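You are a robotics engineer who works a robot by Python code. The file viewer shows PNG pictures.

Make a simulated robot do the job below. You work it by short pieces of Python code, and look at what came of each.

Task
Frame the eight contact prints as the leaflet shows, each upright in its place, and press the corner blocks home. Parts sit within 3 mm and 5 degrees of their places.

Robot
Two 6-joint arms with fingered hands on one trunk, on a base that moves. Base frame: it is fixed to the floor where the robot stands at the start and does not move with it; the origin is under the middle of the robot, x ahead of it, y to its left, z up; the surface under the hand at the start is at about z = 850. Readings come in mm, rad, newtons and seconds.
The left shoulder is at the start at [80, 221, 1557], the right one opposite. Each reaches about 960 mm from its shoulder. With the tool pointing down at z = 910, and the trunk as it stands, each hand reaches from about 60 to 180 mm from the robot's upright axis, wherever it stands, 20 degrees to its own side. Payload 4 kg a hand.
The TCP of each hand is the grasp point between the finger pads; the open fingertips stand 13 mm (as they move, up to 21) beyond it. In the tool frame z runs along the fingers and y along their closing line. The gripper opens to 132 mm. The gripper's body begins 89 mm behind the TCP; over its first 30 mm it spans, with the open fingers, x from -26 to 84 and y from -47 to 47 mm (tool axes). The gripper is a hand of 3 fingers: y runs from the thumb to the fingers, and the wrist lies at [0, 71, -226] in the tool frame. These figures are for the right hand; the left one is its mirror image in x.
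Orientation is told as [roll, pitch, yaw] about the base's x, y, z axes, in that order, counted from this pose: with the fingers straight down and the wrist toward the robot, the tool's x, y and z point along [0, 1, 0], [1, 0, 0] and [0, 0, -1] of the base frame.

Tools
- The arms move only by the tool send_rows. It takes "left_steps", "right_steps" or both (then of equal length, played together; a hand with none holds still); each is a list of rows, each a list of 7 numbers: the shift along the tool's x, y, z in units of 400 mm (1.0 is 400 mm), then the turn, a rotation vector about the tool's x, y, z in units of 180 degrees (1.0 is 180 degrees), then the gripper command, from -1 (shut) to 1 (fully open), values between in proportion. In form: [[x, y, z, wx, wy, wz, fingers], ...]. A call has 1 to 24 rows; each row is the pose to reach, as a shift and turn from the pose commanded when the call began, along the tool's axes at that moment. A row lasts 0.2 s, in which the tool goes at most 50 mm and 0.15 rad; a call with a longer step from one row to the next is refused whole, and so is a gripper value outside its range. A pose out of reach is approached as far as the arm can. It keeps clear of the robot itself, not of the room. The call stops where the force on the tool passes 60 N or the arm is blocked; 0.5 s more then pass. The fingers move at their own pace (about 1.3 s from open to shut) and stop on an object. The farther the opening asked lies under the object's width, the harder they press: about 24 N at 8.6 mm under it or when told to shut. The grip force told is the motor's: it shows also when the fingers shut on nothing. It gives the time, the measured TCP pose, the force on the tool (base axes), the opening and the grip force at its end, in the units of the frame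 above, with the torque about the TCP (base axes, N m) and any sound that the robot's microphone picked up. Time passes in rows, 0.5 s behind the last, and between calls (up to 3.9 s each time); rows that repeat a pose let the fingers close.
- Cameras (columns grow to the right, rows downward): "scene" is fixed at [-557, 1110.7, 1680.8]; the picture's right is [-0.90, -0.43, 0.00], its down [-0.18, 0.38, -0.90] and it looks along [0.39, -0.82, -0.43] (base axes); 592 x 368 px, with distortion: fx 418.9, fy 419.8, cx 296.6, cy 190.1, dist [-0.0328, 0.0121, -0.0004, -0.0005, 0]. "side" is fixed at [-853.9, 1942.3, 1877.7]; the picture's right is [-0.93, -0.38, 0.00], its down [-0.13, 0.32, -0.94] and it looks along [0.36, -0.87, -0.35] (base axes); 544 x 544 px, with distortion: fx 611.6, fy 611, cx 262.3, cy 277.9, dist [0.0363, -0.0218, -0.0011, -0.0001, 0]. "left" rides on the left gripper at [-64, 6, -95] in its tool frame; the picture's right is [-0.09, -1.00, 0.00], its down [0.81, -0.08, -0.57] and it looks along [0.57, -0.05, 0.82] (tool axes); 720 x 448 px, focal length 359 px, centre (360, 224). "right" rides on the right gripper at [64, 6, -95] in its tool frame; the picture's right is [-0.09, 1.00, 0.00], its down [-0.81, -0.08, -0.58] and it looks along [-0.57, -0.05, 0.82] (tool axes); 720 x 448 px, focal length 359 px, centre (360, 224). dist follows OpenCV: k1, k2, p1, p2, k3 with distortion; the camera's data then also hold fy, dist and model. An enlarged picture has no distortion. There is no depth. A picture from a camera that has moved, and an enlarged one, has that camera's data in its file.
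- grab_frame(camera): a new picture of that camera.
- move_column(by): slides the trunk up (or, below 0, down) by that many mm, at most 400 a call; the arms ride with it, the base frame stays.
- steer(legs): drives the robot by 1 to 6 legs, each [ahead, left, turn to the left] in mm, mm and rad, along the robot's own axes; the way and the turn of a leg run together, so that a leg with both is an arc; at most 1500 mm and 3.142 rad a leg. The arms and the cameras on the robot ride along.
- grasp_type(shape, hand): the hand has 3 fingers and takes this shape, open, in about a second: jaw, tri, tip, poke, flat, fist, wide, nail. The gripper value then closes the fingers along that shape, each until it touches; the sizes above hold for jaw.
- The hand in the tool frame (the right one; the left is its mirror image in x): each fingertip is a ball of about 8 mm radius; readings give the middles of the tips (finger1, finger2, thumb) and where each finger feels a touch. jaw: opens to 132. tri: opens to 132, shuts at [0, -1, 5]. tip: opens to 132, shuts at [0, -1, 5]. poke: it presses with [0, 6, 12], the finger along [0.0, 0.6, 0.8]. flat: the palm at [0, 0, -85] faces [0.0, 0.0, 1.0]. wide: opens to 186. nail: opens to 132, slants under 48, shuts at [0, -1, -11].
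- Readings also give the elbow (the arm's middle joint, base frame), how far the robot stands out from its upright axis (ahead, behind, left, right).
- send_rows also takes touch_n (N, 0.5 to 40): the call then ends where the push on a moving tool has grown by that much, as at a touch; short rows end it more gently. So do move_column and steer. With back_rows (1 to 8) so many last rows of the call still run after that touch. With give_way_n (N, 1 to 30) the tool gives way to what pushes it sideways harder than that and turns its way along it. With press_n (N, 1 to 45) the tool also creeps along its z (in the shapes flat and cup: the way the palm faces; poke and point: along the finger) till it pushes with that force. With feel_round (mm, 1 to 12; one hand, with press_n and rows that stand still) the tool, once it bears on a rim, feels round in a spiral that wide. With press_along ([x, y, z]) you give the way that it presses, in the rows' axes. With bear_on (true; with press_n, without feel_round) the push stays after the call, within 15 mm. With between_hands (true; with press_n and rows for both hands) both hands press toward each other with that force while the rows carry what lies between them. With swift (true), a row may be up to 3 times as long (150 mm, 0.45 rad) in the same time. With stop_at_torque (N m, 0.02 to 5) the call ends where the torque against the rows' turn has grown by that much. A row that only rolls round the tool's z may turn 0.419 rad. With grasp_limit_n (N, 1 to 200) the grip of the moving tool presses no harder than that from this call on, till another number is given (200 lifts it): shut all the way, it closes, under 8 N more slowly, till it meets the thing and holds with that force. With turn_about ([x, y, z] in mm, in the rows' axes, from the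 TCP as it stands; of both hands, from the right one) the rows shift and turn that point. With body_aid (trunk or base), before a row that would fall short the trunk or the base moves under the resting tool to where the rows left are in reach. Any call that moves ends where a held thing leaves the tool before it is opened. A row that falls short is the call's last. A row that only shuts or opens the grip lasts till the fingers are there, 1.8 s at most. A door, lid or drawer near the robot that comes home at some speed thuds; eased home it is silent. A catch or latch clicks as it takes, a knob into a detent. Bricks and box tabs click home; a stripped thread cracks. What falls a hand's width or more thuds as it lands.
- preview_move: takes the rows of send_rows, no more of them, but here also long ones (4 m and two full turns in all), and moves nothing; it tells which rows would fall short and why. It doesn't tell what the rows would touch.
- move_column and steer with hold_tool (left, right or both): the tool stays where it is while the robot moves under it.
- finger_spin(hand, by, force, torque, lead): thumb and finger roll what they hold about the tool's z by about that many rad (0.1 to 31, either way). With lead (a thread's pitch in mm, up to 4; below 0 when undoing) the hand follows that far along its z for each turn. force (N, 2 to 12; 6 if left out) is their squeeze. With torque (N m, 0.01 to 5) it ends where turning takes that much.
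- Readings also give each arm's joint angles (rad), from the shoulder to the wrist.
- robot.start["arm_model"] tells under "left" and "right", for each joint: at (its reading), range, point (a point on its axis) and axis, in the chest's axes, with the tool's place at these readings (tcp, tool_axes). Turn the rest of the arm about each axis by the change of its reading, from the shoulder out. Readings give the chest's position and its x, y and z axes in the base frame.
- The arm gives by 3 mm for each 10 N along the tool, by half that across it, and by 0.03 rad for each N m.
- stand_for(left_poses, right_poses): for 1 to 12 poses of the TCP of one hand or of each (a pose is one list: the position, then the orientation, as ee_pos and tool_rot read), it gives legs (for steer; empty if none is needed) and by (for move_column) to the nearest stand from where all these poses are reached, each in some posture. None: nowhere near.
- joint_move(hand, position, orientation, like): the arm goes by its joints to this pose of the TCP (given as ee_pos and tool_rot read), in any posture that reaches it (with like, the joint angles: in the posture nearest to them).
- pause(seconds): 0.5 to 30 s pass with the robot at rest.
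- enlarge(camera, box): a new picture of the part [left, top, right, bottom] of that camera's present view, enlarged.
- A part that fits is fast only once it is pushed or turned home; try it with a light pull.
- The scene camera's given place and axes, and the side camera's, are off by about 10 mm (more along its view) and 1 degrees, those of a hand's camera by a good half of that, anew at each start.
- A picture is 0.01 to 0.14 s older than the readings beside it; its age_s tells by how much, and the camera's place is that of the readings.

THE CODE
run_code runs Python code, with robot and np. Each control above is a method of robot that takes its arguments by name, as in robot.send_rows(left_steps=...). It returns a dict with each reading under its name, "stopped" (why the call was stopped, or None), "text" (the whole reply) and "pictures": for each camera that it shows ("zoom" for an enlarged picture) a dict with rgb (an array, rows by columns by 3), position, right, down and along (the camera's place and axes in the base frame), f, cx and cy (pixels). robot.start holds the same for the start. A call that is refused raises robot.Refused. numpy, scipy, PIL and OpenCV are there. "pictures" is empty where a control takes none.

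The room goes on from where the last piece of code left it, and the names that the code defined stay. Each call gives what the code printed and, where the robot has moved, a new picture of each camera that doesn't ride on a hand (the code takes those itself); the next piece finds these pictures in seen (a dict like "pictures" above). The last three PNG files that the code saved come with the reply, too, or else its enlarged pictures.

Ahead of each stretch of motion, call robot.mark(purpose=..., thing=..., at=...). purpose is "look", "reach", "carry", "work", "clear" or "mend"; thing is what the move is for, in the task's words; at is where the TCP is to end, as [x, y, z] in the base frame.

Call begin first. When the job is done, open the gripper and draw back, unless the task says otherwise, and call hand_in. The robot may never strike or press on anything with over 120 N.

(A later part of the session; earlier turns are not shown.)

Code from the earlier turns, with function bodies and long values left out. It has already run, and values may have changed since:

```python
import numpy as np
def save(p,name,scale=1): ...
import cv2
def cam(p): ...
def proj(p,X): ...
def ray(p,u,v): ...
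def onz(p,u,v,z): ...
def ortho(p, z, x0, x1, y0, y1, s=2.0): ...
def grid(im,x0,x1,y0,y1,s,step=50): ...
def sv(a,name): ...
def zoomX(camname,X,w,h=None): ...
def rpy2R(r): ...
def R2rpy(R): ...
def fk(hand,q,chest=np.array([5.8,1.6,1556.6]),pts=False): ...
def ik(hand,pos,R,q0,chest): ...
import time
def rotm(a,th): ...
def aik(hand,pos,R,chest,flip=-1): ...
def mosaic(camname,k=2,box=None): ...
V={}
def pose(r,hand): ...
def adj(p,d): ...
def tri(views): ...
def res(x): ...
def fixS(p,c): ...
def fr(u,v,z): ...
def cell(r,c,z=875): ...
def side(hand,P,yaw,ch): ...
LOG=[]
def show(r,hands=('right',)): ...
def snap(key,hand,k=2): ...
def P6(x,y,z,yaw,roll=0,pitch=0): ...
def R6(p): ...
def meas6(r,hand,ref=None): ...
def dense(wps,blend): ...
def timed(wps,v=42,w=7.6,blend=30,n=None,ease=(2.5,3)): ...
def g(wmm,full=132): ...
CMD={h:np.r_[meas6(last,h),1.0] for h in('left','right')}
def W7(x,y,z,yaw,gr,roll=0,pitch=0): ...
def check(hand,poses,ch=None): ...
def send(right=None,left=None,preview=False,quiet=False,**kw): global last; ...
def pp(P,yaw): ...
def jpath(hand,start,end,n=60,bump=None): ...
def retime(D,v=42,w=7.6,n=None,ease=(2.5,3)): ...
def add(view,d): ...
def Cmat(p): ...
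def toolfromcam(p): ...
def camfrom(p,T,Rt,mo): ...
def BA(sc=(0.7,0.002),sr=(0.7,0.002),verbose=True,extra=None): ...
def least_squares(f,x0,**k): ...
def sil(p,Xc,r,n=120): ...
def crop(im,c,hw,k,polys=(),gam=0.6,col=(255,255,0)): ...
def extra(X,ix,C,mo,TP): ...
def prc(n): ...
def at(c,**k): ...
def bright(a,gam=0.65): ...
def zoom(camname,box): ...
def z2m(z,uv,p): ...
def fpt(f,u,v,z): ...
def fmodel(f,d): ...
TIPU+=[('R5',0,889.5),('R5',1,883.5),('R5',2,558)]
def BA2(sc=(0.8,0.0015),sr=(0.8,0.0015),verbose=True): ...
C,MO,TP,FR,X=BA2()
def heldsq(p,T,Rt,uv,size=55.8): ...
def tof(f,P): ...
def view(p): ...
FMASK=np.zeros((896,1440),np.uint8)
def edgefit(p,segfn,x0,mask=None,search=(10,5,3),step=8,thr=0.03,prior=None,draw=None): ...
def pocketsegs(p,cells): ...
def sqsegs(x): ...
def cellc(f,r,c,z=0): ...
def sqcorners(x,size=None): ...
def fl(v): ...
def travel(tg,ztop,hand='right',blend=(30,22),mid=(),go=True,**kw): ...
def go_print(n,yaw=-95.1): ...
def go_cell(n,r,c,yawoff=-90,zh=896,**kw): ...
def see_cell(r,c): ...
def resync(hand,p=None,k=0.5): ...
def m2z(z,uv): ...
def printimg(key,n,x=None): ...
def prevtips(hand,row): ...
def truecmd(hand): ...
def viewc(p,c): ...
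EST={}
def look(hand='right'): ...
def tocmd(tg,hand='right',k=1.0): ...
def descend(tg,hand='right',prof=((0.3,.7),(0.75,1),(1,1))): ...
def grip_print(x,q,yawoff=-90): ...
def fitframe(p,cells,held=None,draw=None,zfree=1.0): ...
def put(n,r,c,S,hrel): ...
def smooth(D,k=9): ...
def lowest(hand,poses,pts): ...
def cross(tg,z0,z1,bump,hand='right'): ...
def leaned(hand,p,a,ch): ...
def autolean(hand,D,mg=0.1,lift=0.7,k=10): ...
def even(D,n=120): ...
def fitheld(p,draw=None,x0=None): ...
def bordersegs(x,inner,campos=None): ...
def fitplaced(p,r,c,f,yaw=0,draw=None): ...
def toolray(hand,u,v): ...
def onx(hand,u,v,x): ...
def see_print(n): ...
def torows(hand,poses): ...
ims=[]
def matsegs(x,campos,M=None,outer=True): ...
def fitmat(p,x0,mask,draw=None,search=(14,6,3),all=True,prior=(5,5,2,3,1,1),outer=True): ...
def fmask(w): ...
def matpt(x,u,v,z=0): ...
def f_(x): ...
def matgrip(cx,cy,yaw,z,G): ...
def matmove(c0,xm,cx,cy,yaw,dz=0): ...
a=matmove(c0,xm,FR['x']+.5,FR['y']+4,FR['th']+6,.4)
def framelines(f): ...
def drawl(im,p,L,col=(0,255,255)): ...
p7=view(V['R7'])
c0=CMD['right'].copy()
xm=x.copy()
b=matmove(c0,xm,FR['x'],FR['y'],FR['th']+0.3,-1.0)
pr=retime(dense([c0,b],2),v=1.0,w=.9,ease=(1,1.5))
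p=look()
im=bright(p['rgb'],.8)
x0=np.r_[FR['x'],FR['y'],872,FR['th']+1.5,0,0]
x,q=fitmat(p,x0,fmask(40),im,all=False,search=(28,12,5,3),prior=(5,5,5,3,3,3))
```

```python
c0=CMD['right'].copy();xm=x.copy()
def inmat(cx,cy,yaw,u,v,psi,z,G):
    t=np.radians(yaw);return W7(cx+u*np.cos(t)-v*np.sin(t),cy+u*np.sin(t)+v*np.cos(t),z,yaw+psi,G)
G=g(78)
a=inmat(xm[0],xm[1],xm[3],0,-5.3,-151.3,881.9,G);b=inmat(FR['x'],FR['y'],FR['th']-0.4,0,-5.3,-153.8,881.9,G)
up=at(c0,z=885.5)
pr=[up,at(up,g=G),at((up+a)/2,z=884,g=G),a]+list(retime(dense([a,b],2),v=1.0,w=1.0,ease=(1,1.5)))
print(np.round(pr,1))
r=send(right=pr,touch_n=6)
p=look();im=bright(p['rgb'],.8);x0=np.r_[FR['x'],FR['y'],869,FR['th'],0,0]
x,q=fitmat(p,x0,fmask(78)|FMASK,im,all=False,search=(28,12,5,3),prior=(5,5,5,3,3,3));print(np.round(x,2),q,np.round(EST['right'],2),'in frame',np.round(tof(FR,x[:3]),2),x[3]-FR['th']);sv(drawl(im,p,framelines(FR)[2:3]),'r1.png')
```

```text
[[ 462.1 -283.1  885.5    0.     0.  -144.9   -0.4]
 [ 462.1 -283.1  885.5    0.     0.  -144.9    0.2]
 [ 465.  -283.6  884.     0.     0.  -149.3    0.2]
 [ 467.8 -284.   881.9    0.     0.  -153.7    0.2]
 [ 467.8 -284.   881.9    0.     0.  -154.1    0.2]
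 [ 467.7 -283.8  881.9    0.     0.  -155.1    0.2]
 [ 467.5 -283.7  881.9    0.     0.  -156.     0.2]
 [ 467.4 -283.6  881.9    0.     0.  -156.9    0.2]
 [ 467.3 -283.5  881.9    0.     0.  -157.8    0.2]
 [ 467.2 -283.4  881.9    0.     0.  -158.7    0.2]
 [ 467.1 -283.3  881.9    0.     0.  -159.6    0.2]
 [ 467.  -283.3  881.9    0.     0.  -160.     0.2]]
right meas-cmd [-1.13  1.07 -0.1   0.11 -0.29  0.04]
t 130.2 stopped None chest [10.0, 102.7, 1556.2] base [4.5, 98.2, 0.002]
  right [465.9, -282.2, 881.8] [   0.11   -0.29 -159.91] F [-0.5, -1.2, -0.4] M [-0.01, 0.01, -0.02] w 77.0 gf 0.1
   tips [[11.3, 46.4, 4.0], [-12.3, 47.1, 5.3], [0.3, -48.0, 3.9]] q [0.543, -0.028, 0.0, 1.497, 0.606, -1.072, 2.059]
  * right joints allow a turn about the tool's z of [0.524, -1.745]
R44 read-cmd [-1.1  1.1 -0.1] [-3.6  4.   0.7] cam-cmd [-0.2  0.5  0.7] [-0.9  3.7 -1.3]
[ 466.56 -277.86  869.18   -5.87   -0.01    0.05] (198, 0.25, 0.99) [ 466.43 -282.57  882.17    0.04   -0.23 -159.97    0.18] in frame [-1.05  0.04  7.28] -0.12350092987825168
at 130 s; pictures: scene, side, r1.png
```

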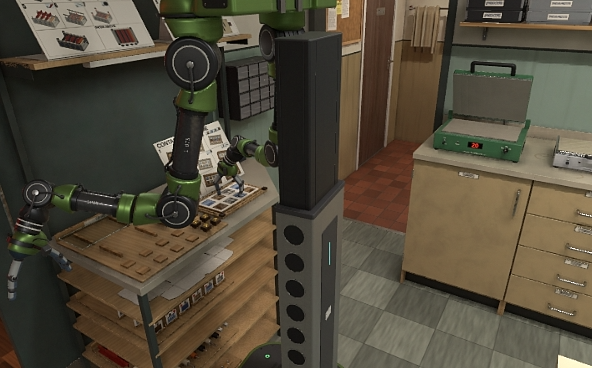

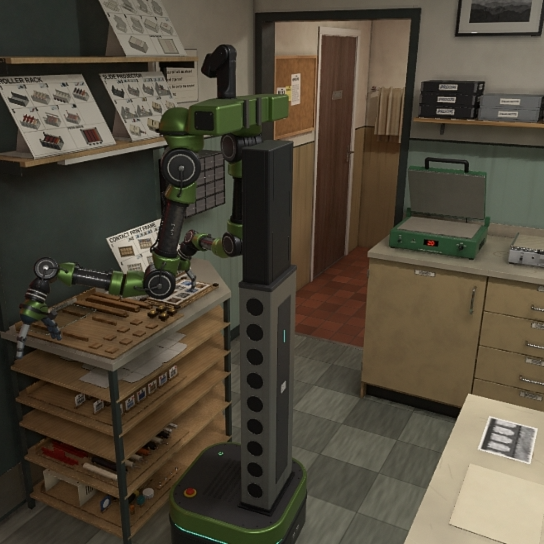

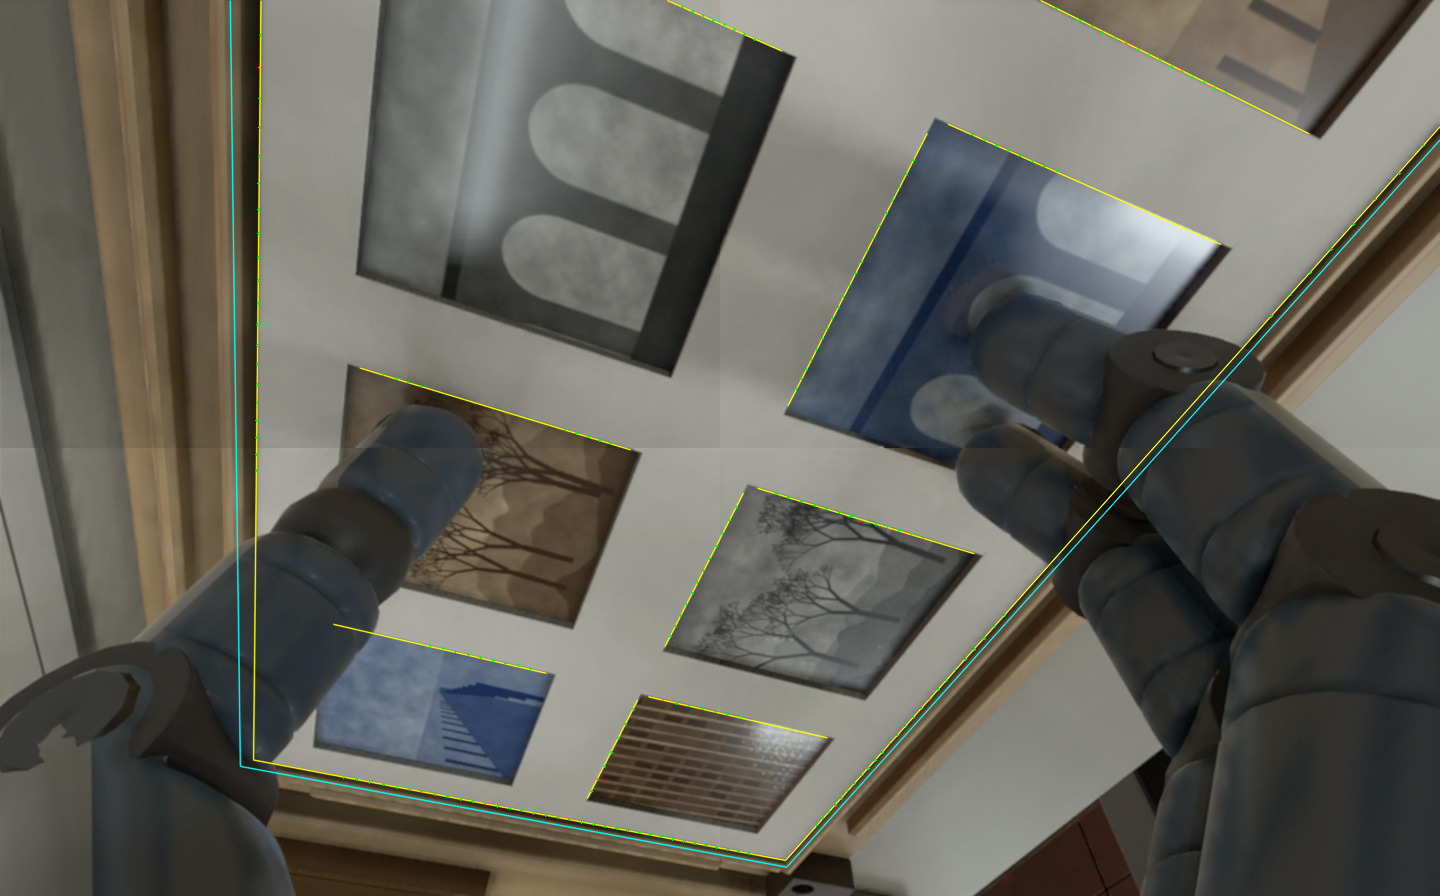

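```python
chn=np.array([10.4,102.8,1556.4])
for dz in(-100,-150,-200,-225,-250,-280):
    ch=chn+[0,0,dz]
    print(dz,'glass',check('left',[W7(755,182,z,-185,0) for z in(870,900)],ch),'| slid',check('left',[W7(730,184,z,-185,0) for z in(870,900)],ch),'| place',check('left',[W7(467.6,-278,z,-185.75,0) for z in(872,900)],ch),'| parkL',check('left',[CMD['left']],ch),'| parkR',check('right',[W7(330,-560,960,-160,0),W7(300,-560,940,-170,0)],ch))
for key,v in(('R1',view(V['R1'])),('R0',view(V['R0'])),('R2',view(V['R2'])),('R33',viewc(V['R33'],V['R33']['est']))):
    p=dict(v);p['rgb']=bright(p['rgb'],.6)
    ims.append(grid(ortho(p,881,480,680,-110,70,3.9),480,680,-110,70,3.9,10))
ims=ims[-4:];sv(np.vstack([np.hstack(ims[:2]),np.hstack(ims[2:])]),'o1.png')
z=zoomX('scene',[830,270,875],40);save(z,'z1.png',2)
z=zoomX('side',[830,270,875],40);save(z,'z2.png',2)
```

```text
-100 glass 0.09/0.51 0.06/0.72 | slid 0.07/0.79 0.05/0.92 | place -0.6/None -0.47/None | parkL 0.38/1.89 | parkR 0.21/1.54 0.31/1.58
-150 glass 0.04/0.81 0.03/0.92 | slid 0.04/0.99 0.03/1.09 | place -0.38/None -0.27/None | parkL 0.26/1.97 | parkR 0.11/1.64 0.2/1.69
-200 glass 0.02/0.99 0.01/1.06 | slid 0.02/1.14 0.01/1.21 | place 0.31/0.35 0.53/0.57 | parkL 0.15/2.03 | parkR 0.02/1.71 0.11/1.77
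-225 glass 0.01/1.05 0.0/1.12 | slid 0.01/1.2 0.0/1.26 | place 0.51/0.55 0.64/0.67 | parkL 0.09/2.05 | parkR -0.02/1.75 0.06/1.81
-250 glass 0.0/1.11 -0.0/1.17 | slid 0.0/1.25 -0.0/1.3 | place 0.63/0.66 0.7/0.75 | parkL 0.04/2.07 | parkR -0.06/1.77 0.01/1.83
-280 glass -0.0/1.17 -0.01/1.21 | slid -0.0/1.3 -0.01/1.34 | place 0.69/0.76 0.63/0.82 | parkL -0.02/2.08 | parkR -0.11/1.8 -0.04/1.86
at 130 s; pictures: o1.png, z1.png, z2.png
```

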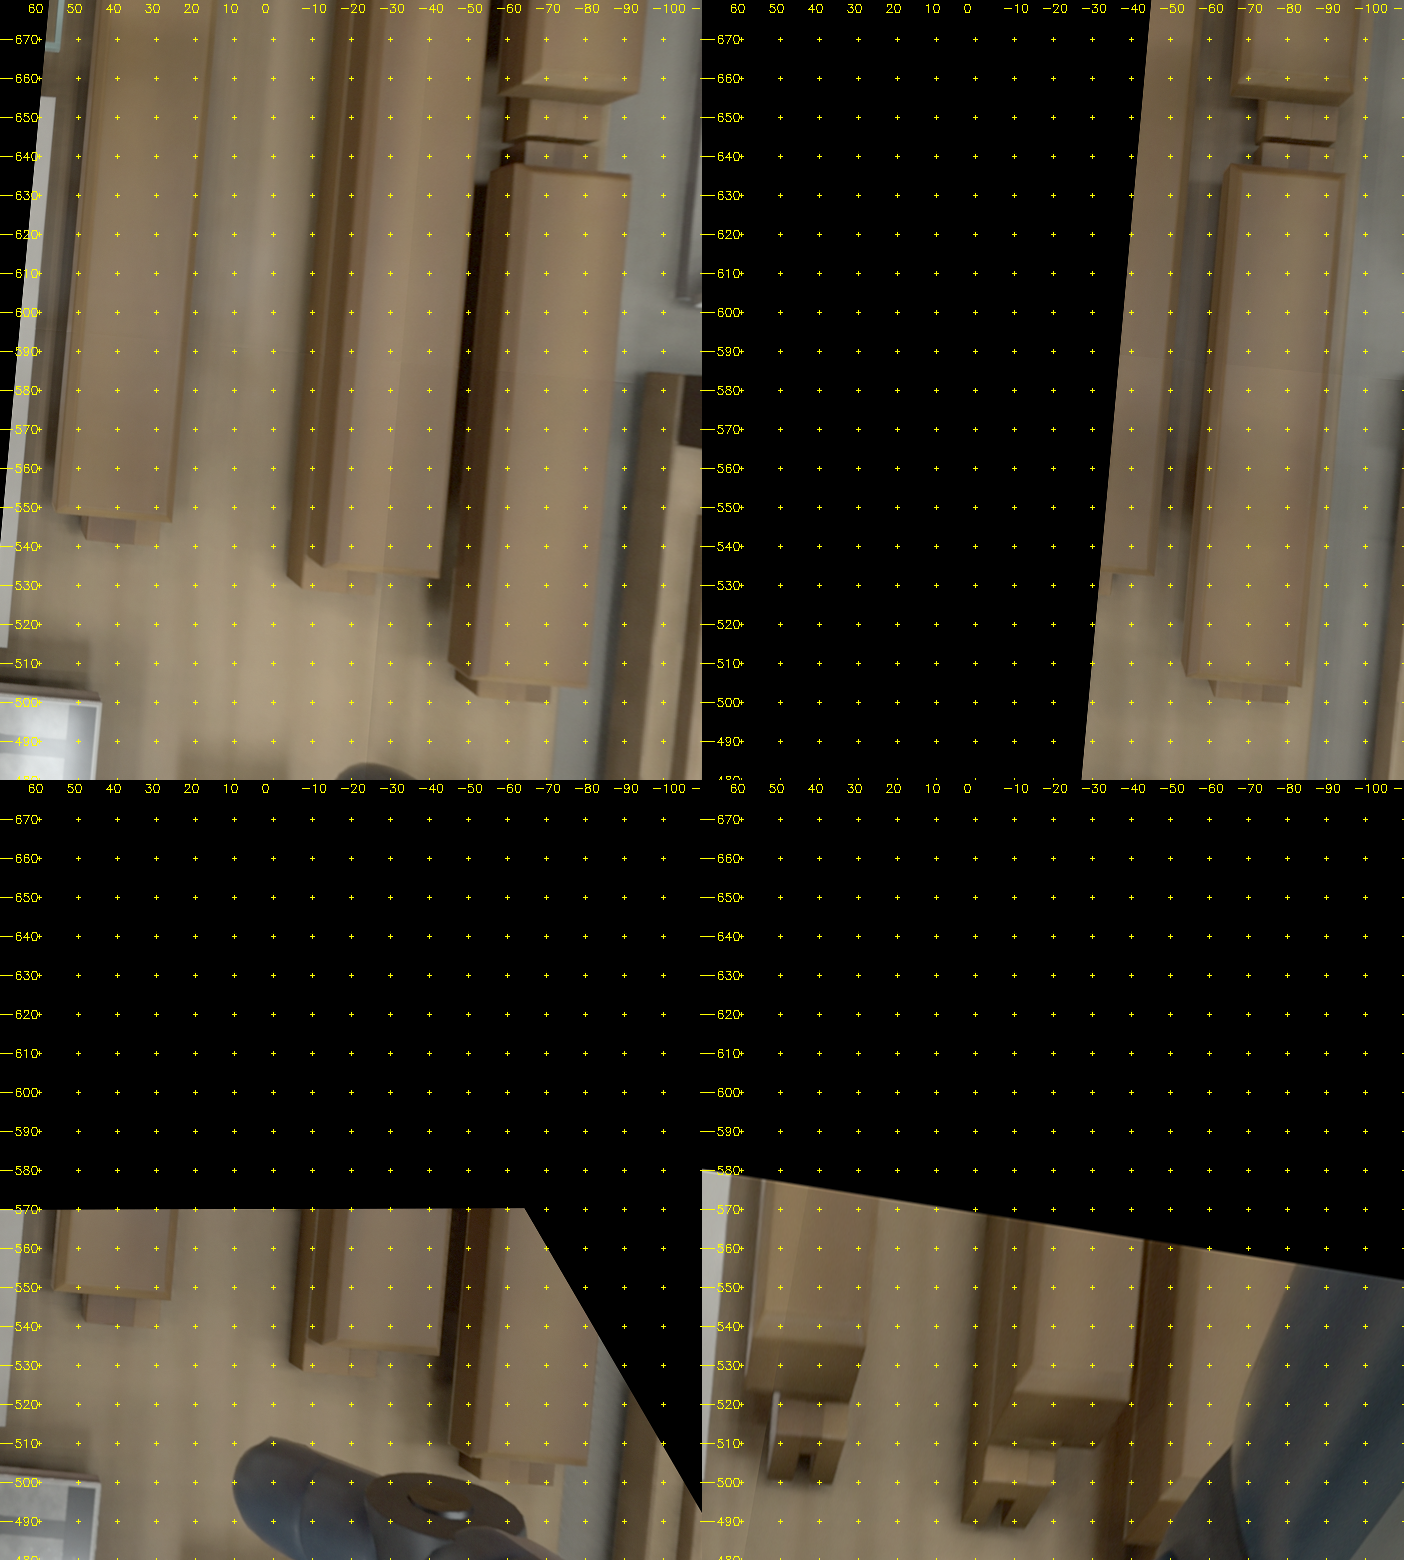

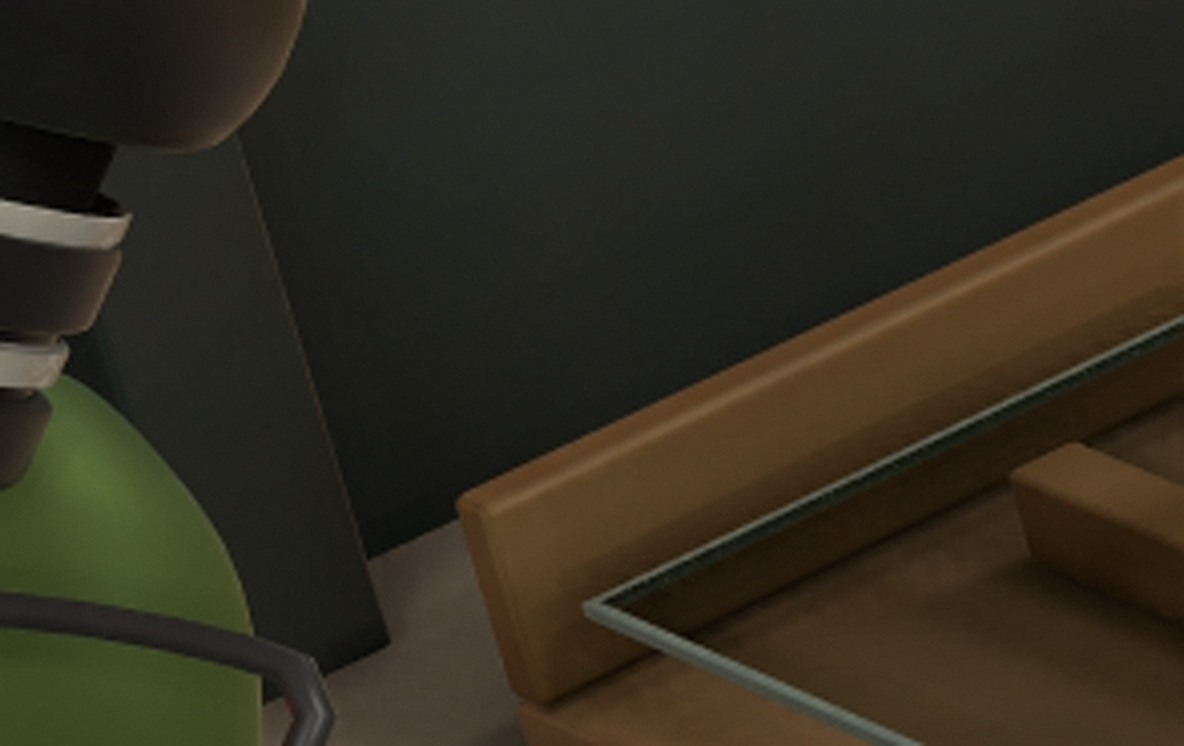

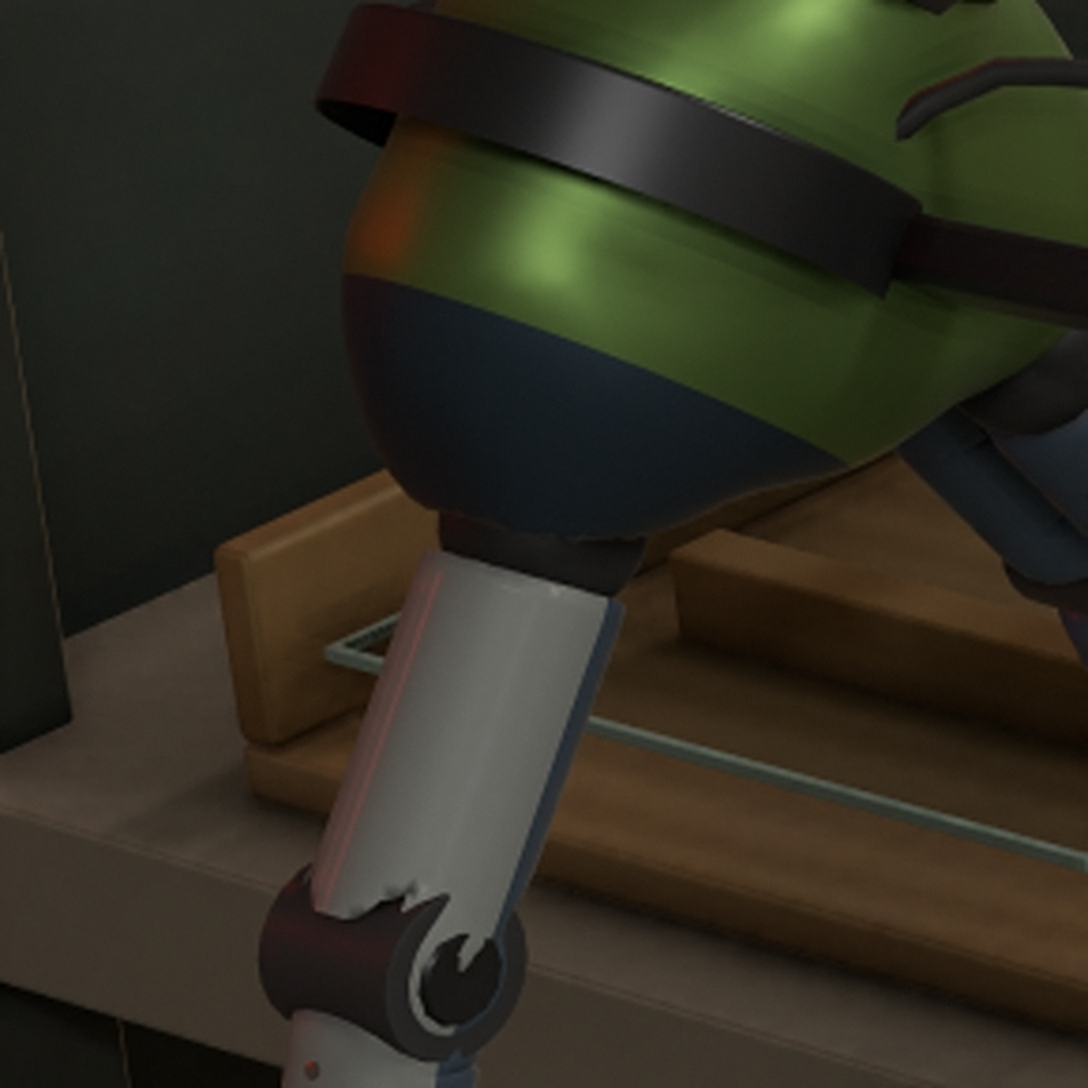

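```python
truecmd('right');truecmd('left')
cr=CMD['right'].copy();cl=CMD['left'].copy()
PR=W7(310,-545,935,-192,cr[6]);PL=W7(610,250,935,-172,1)
Dr=dense([cr,at(cr,z=930),PR],35);Dl=dense([cl,W7(560,420,975,-135,1),PL],90)
pl=retime(Dl,ease=(3,3));pr=retime(Dr,n=len(pl),ease=(3,3));pl=retime(Dl,n=len(pr),ease=(3,3))
print(check('left',pl));print(check('right',pr))
for dz in(-75,-150,-225):print(dz,check('left',[PL,W7(755,182,880,-180,0),W7(733,184,872,-183,0),W7(733,184,900,-183,0)],chn+[0,0,dz]),check('right',[PR],chn+[0,0,dz]))
t_=robot.preview_move(right_steps=torows('right',pr),left_steps=torows('left',pl))['text'];print(t_)
assert 'every row' in t_
robot.mark(purpose='reach',thing='glass',at=[610.,250.,935.])
send(right=pr,left=pl)
z=zoomX('scene',[468,-278,870],80);save(z,'z1.png',2)
```

```text
truecmd [ 466.89 -283.1   881.76    0.     -0.02 -159.94] was [ 467.03 -283.27  881.9     0.      0.   -159.95] rms 0.21
truecmd [ 459.79  610.75 1010.45    0.07   -0.29  -95.18] was [ 460.  610. 1010.    0.    0.  -95.] rms 0.2
0.62/1.68 0.64/1.69 0.67/1.69 0.71/1.68 0.68/1.67 0.64/1.64 0.6/1.61 0.56/1.58 0.51/1.54 0.45/1.49 0.38/1.44 0.32/1.39 0.29/1.35 0.27/1.34
0.93/1.5 0.89/1.55 0.84/1.63 0.81/1.65 0.8/1.65 0.79/1.64 0.78/1.63 0.77/1.61 0.76/1.58 0.76/1.54 0.74/1.5 0.69/1.46 0.67/1.44 0.66/1.43
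-75 0.21/1.56 -0.21/None 0.16/0.61 0.12/0.78 0.6/1.64
-150 0.16/1.73 0.16/0.84 0.09/0.98 0.07/1.07 0.43/1.81
-225 0.12/1.85 0.12/1.07 0.05/1.18 0.04/1.24 0.25/1.93
every row is in reach
left fingertips at the last pose, as now bent (base frame): [[535.0, 252.0, 930.0], [539.0, 228.0, 930.0], [684.0, 261.0, 931.0]]
right fingertips at the last pose, as now bent (base frame): [[262.0, -547.0, 930.0], [267.0, -524.0, 930.0], [357.0, -555.0, 931.0]]
right meas-cmd [-0.8  -0.2  -1.   -0.17  0.11  0.16]
left meas-cmd [ 1.3   0.8  -0.2  -0.29 -0.17  0.17]
t 134.3 stopped None chest [10.5, 101.4, 1557.4] base [4.5, 98.2, 0.002]
  right [309.2, -545.2, 934.0] [ -0.17   0.11 168.16] F [0.6, 0.5, 0.1] M [0.02, 0.0, -0.03] w 77.0 gf 0.0
   tips [[11.3, 46.4, 4.0], [-12.3, 47.1, 5.3], [0.3, -48.0, 3.9]] q [1.22, 0.155, 0.0, 1.435, 0.62, -1.237, 2.028]
  left [611.3, 250.8, 934.8] [  -0.29   -0.17 -171.83] F [0.3, 0.4, 0.3] M [-0.01, 0.01, 0.0] w 132.0 gf 0.1
   tips [[-11.7, 74.2, 5.0], [12.0, 74.3, 5.2], [0.3, -75.3, 4.0]] q [-0.178, 0.213, 0.0, 1.361, -0.26, -0.922, -2.733]
  * left joints allow a turn about the tool's z of [0.175, -5.76]
  * right joints allow a turn about the tool's z of [0.698, -1.396]
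at 134 s; pictures: scene, side, z1.png
```

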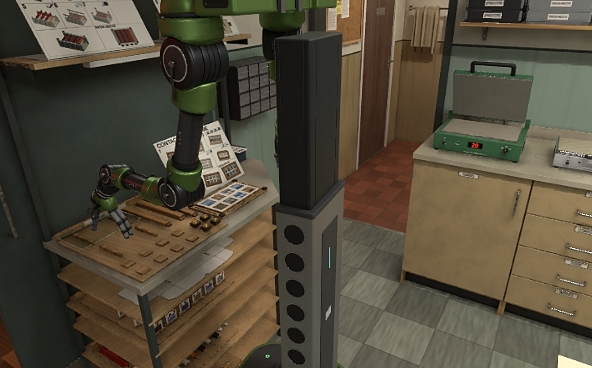

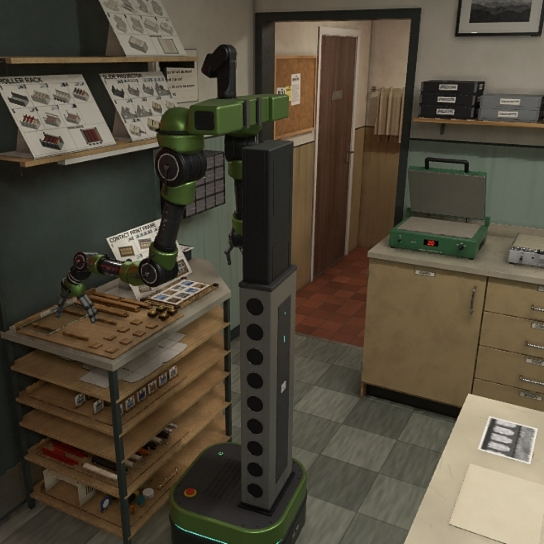

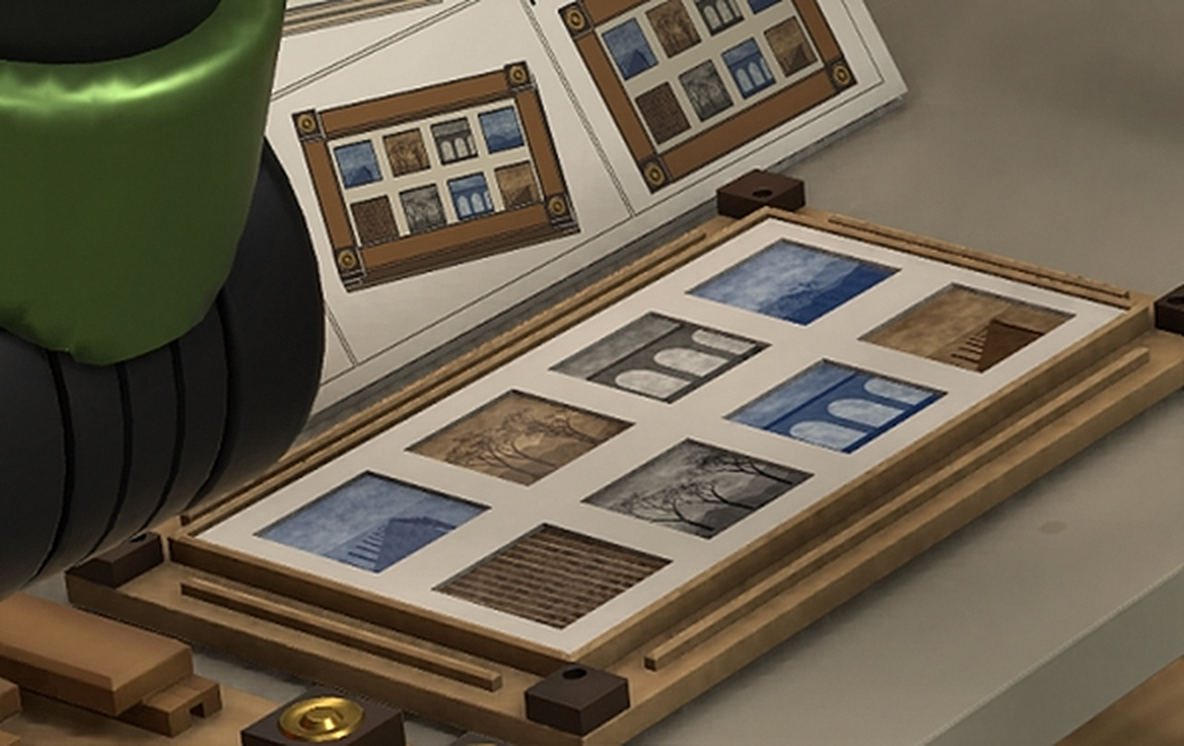

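```python
pL2=look('left');kL2=pL2['key'];save(pL2,'l.png')
last=robot.move_column(by=-225,hold_tool='both');LOG.append(last);show(last,('left','right'))
last=robot.grasp_type(shape='wide',hand='left');LOG.append(last);show(last,('left',))
truecmd('left');truecmd('right')
pL3=look('left');kL3=pL3['key'];save(pL3,'l2.png')
```

```text
L45 read-cmd [ 1.3  0.8 -0.2] [4.5 3.7 3. ] cam-cmd [-0.7  2.5 -1.2] [2.9 3.4 5.2]
t 138.1 stopped None chest [10.6, 100.3, 1332.7] base [4.5, 98.2, 0.002]
  left [610.5, 251.8, 936.2] [  -0.23   -0.06 -171.83] F [1.2, -0.1, 0.6] M [-0.02, -0.03, -0.01] w 132.0 gf 0.0
   tips [[-11.7, 74.2, 5.0], [12.0, 74.3, 5.2], [0.3, -75.3, 4.0]] q [-0.176, 0.339, 0.0, 1.868, -0.206, -1.534, -2.887]
  right [310.9, -546.4, 934.0] [ -0.17   0.11 168.05] F [-0.4, -0.6, 0.1] M [0.0, 0.02, 0.0] w 77.0 gf 0.0
   tips [[11.3, 46.4, 4.0], [-12.3, 47.1, 5.3], [0.3, -48.0, 3.9]] q [1.22, 0.29, 0.0, 1.936, 0.593, -1.766, 2.388]
t 139.0 stopped None chest [10.4, 100.4, 1332.8] base [4.5, 98.2, 0.002]
  left [610.0, 251.3, 934.6] [  -0.29   -0.17 -171.83] F [0.3, 0.3, -0.3] M [0.02, 0.0, -0.01] w 186.0 gf 0.2
   tips [[-11.8, 102.1, -12.4], [12.1, 102.3, -12.3], [-0.6, -102.3, -13.8]] q [-0.178, 0.337, 0.0, 1.866, -0.206, -1.532, -2.885]
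truecmd [ 610.03  251.32  935.      0.      0.01 -171.99] was [ 610.  250.  935.    0.    0. -172.] rms 0.24
truecmd [ 309.72 -545.22  933.66   -0.01   -0.   -192.  ] was [ 310. -545.  935.    0.    0. -192.] rms 0.25
L46 read-cmd [-0.  -0.  -0.4] [4.6 3.8 2.8] cam-cmd [-0.8  1.1  1.3] [0.7 2.5 3.6]
at 139 s; pictures: scene, side, l.png, l2.png
```

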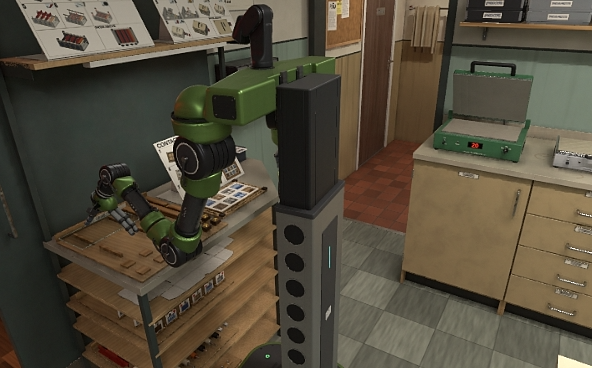

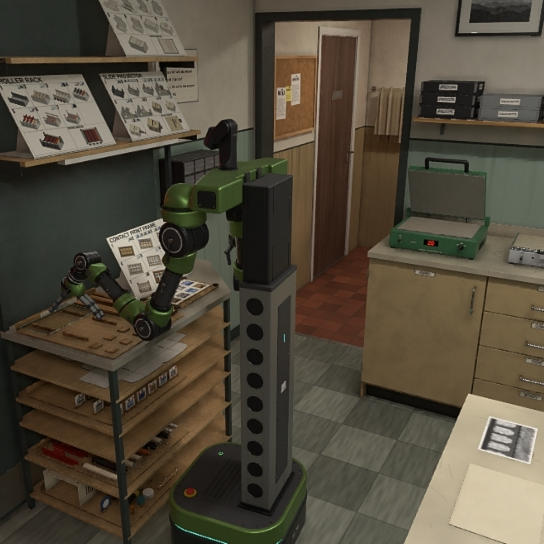

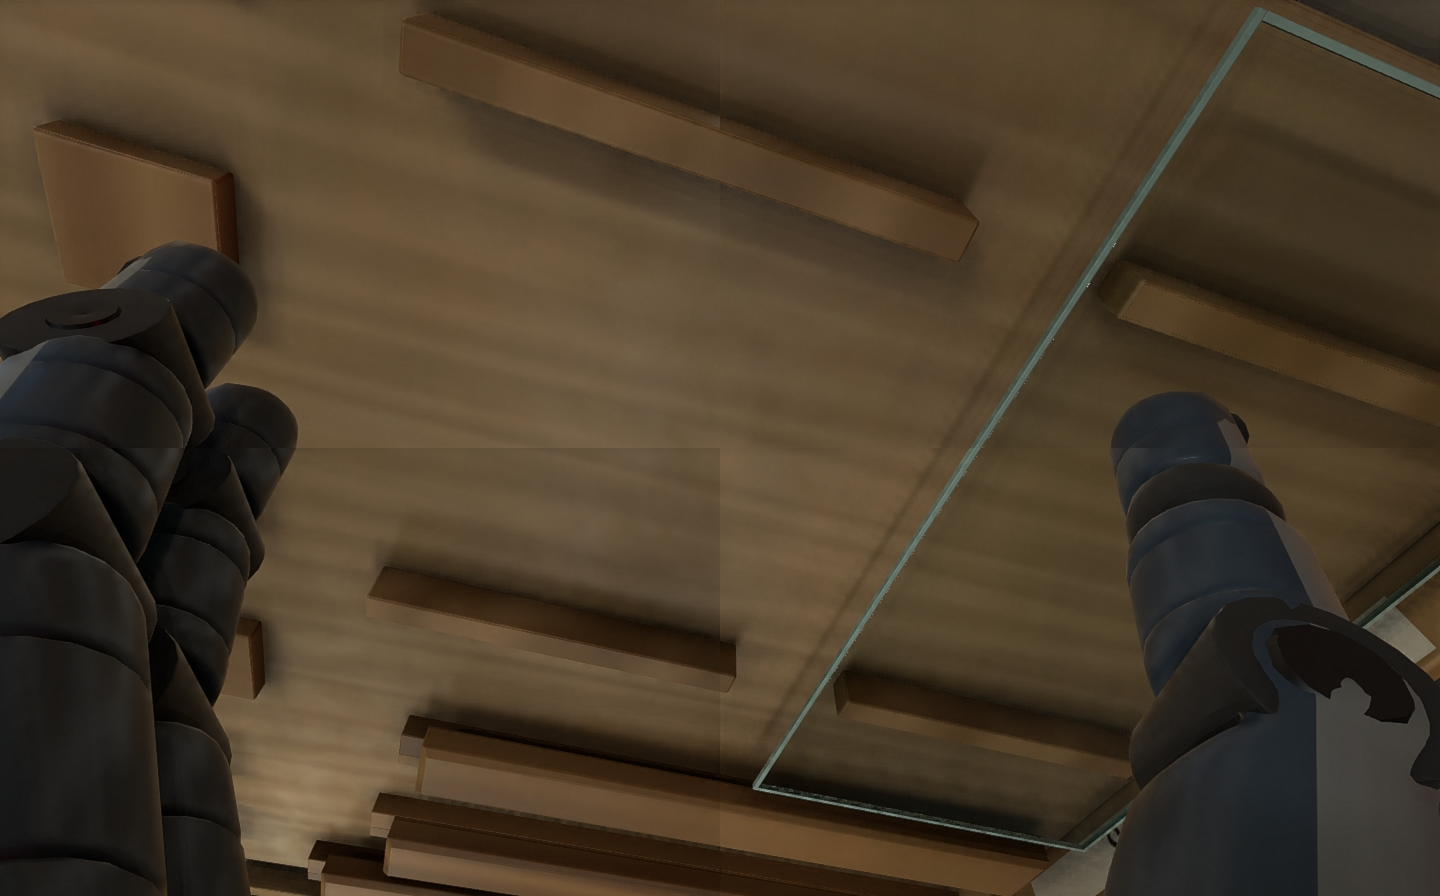

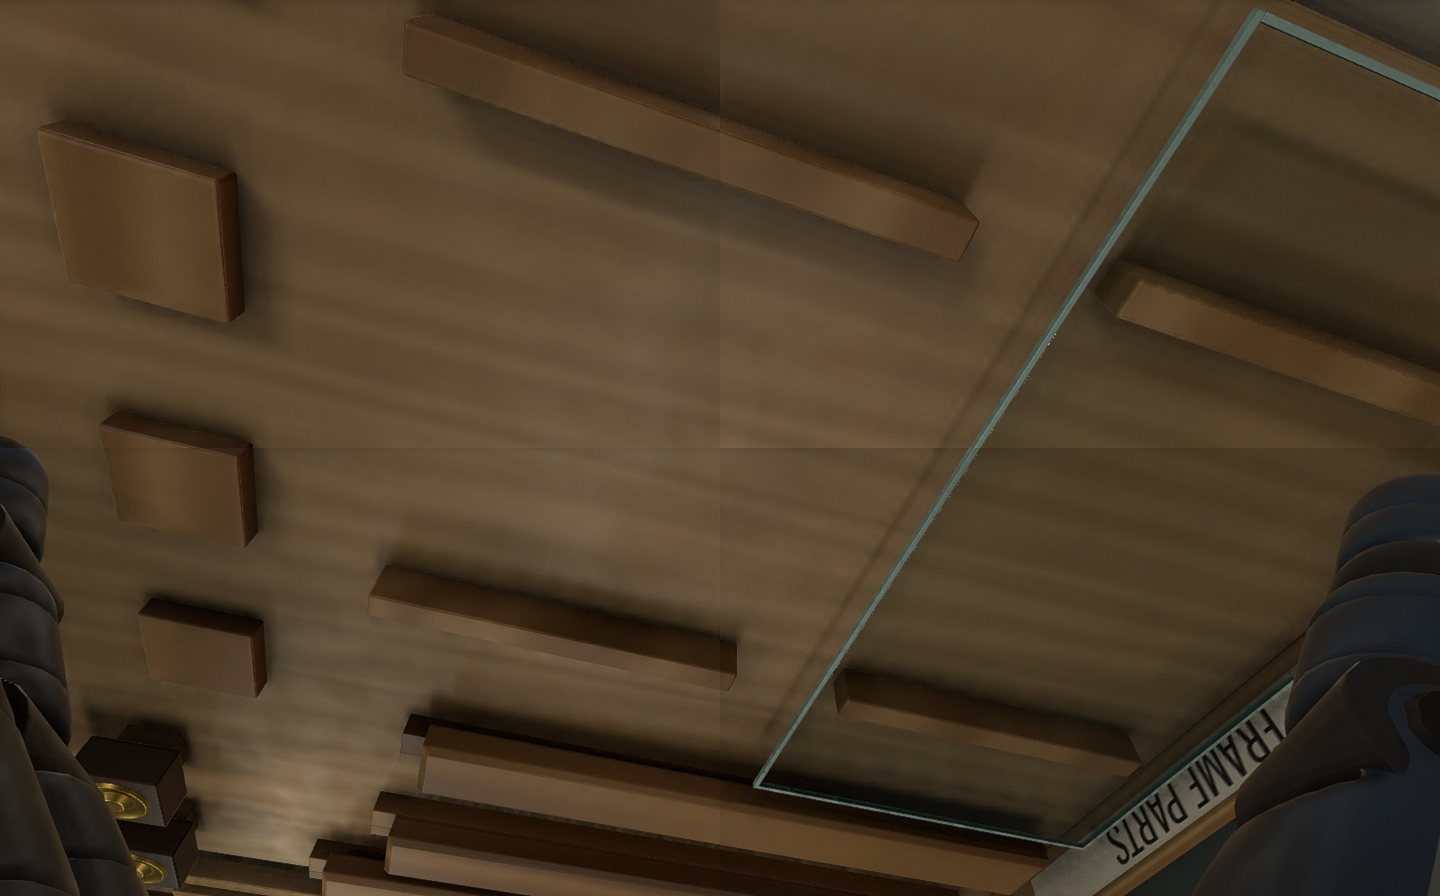

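```python
add('L46',{'gl_nl':(1259,9),'gl_nr':(753,787),'gl_fr':(1083,851),'A_fnl':(402,734),'B_fnl':(373,813),'s1_fnl':(309,857),'kFL':(122,802),'kFR':(143,871),'pga_fr':(254,697),'pga_nr':(150,673),'pgt_fr':(246,546),'pgt_nr':(119,516),'pbs_fr':(229,322),'pbs_nr':(69,282)})
for key in('R33','R28'):V[key]['cmd']=V[key]['cmd']
add('R33',{'pga_fr':(701,672),'pga_nr':(686,575),'A_fnl':(714,780),'A_fnr':(643,783),'B_fnl':(513,770),'B_fnr':(438,773),'fa_nr':(535,243),'fa_nl':(884,214),'fa_fl':(871,492),'fa_fr':(597,508),'kNL':(297,403),'mat_nr':(774,753)})
TIPL=[('L0',0,258.5),('L0',1,298),('L0',2,1111.5),('L46',1,48.5)]
def extra(X,ix,C,mo,TP):
    r=[]
    for key,j,u in TIPU+TIPL:
        T,Rt=TP[key];s_=sil(C[key],T+Rt@V[key]['tips'][j],9 if j==2 else 8,61)[:,0]
        r.append(((s_.max() if (j==2)==(key[0]=='R') else s_.min())-u)/3.5)
    return np.array(r)
MO_old={k:v.copy() for k,v in MO.items()};FR_old=dict(FR)
t=time.time();C,MO2,TP,FR2,X=BA2();print(time.time()-t)
MO['left']=MO2['left'].copy()
for n in sorted(X):
    if n[:2] in('gl','A_','B_','s1','pg') or n[0]=='k':print(n,np.round(X[n],1))
print(np.round(onz(C['L46'],1083,851,874.6),1))
```

```text
cost 229.32788605474056 782
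mount L [ 4.361  -4.2182  4.4208 -0.0099  0.0024  0.0056] 
mount R [ 1.3431  0.1944  5.6563  0.0036 -0.0065 -0.004 ] 
 sd [0.3239 0.2274 0.54   0.001  0.0011 0.0014]
L0 vs cam [-0.2 -1.7  1.  -0.1  1.7 -1.2] vs read [0.5 0.9 0.7] [ 0.5 -0.5  1. ] vs cmd 
L1 vs cam [ 0.5 -1.8  0.   0.1  0.4  0. ] vs read [-0.   0.6 -1. ] [-0.3 -0.8 -0.7] vs cmd 
L46 vs cam [ 0.7 -0.8 -1.1  2.   1.1 -0.1] vs read [0.  0.2 0.6] [-1.8 -0.2  0.7] vs cmd [-0.   0.2  0.2]
R0 vs cam [ 0.7  0.4 -0.   0.1  0.1 -0.4] vs read [-0.1  0.7 -0.1] [-0.   0.1  1. ] vs cmd 
R1 vs cam [ 0.5  1.  -0.5  0.6 -1.   0.3] vs read [0.5 0.  0.2] [ 0.1 -0.6  0.3] vs cmd 
R2 vs cam [ 0.  -0.1 -0.3  0.7  0.1  1.8] vs read [-1.8 -0.  -0.5] [ 0.1 -0.4 -1.4] vs cmd [-2.   0.1  1.6]
R3 vs cam [ 0.1 -0.4  1.2  0.1 -1.  -0.9] vs read [-0.6  0.   1.4] [-0.4  0.3  0. ] vs cmd [-1.   0.7  0.5]
R33 vs cam [-0.5  0.2  1.3 -0.7 -1.6  0.6] vs read [ 0.  -0.5  0.3] [-0.7 -2.6 -3. ] vs cmd [-0.3 -0.1  0.8]
R4 vs cam [-1.1  0.6 -1.1  0.6  0.6  0.4] vs read [ 0.1  0.9 -0. ] [-0.2 -1.3 -2.1] vs cmd [-2.5  0.6  1.3]
R5 vs cam [-0.2 -0.8 -1.4 -0.6 -1.8  1.7] vs read [-0.2 -0.8 -0.4] [-0.2  0.9  0.6] vs cmd [-1.4 -2.8  0. ]
L0 0.96 [('bm_nr', 3.4)]
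L1 0.6 []
L46 1.82 [('kFL', 7.8), ('B_fnl', 4.2), ('pga_nr', 4.4)]
R0 0.82 []
R1 1.22 []
R2 1.0 [('kNL', 3.5), ('bFL_nr', 3.1)]
R3 0.63 []
R33 0.88 [('A_fnl', 5.8), ('B_fnl', 9.7)]
R4 0.96 []
R5 1.16 []
S0 1.15 [('leaf_bl', 4.0)]
D0 1.1 [('leaf_bl', 4.0), ('leaf7', 3.3), ('bm_nl', 3.5)]
[('R1', ('c', 1, 1, -1, -1, 0), 4.5), ('D0', ('hole', 1, -1), 2.8)]
{'x': (467.41, 0.55), 'y': (-278.45, 0.62), 'th': (-5.74, 0.09), 'z': (861.4, 0.65), 'hu': (84.76, 0.19), 'hv': (145.79, 0.35), 'hp': (8.56, 0.21), 'a': (29.08, 0.1), 'pu': (70.2, 0.26), 'pv': (66.12, 0.19), 'hr': (2.17, 0.34), 'ch': (1.07, 0.08), 'post': (20.73, 0.14), 'po': (5.3, 0.1)}
18.86005687713623
A_fnl [536.7  45.7 866.5]
A_fnr [535.1  25.9 866.4]
B_fnl [523.6 -14.2 866.4]
B_fnr [521.1 -34.3 866.3]
gl_fl [838.6 311.  873.6]
gl_nl [693.9 322.5 874.7]
gl_nr [670.6  54.7 874.2]
kFL [436.2   0.9 883.4]
kFR [433.8 -56.4 883.3]
kNL [382.1   5.  883.5]
kNR [377.  -50.1 883.4]
pga_fr [484.5  53.6 866.7]
pga_nr [449.6  56.7 866.2]
s1_fnl [493.5 -63.9 866.6]
s1_fnr [491.4 -84.1 866.5]
[815.8  42.8 874.6]
at 139 s; pictures: none, as the robot has not moved
```

```python
gw=lambda w:g(w,186)
cl=CMD['left'].copy();tg=W7(754.7,182.7,893,-181.5,gw(100))
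pl=retime(dense([cl,at(tg,x=735,y=192,z=925),tg],25),v=36,ease=(2.5,3));
for i,a in enumerate(pl):a[6]=max(gw(100),1-(i+1)*0.25)
print(np.round(pl,1),check('left',pl))
t_=robot.preview_move(left_steps=torows('left',list(pl)+[W7(733,184.6,880,-183,0),W7(733,184.6,900,-183,0)]))['text'];print(t_)
assert 'every row' in t_
robot.mark(purpose='reach',thing='glass',at=[754.7,182.7,888.])
send(left=pl);p=look('left');save(p,'l.png')
```

```text
[[ 615.9  248.5  934.5    0.     0.  -172.4    0.8]
 [ 633.7  240.1  933.1    0.     0.  -173.8    0.5]
 [ 663.3  226.   930.7    0.     0.  -176.     0.2]
 [ 692.9  212.   928.4    0.     0.  -178.3    0.1]
 [ 722.4  198.   925.     0.     0.  -180.5    0.1]
 [ 743.1  188.2  910.8    0.     0.  -181.5    0.1]
 [ 751.9  184.   897.5    0.     0.  -181.5    0.1]
 [ 754.7  182.7  893.     0.     0.  -181.5    0.1]] 0.11/1.83 0.1/1.76 0.09/1.63 0.07/1.5 0.06/1.35 0.06/1.21 0.07/1.13 0.07/1.1
every row is in reach
left fingertips at the last pose, as now bent (base frame): [[632.0, 202.0, 912.0], [631.0, 178.0, 912.0], [836.0, 179.0, 914.0]]
left meas-cmd [ 0.8  -0.9  -0.3  -0.17 -0.06 -0.02]
t 141.1 stopped None chest [11.0, 100.1, 1332.8] base [4.5, 98.2, 0.002]
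  left [755.5, 181.8, 892.7] [ -0.17  -0.06 178.48] F [0.5, 0.6, 0.1] M [0.0, -0.02, -0.01] w 93.5 gf 0.0
   tips [[-11.7, 54.4, 5.7], [11.6, 53.9, 6.5], [0.1, -52.5, 3.9]] q [-0.227, 0.698, 0.0, 1.127, -0.143, -1.141, -2.927]
  * left joints allow a turn about the tool's z of [0.0, -1.396]
L47 read-cmd [ 0.8 -0.9 -0.3] [ 3.   0.9 -0.4] cam-cmd [-0.2 -0.6 -1.4] [0.2 3.6 2. ]
at 141 s; pictures: scene, side, l.png
```

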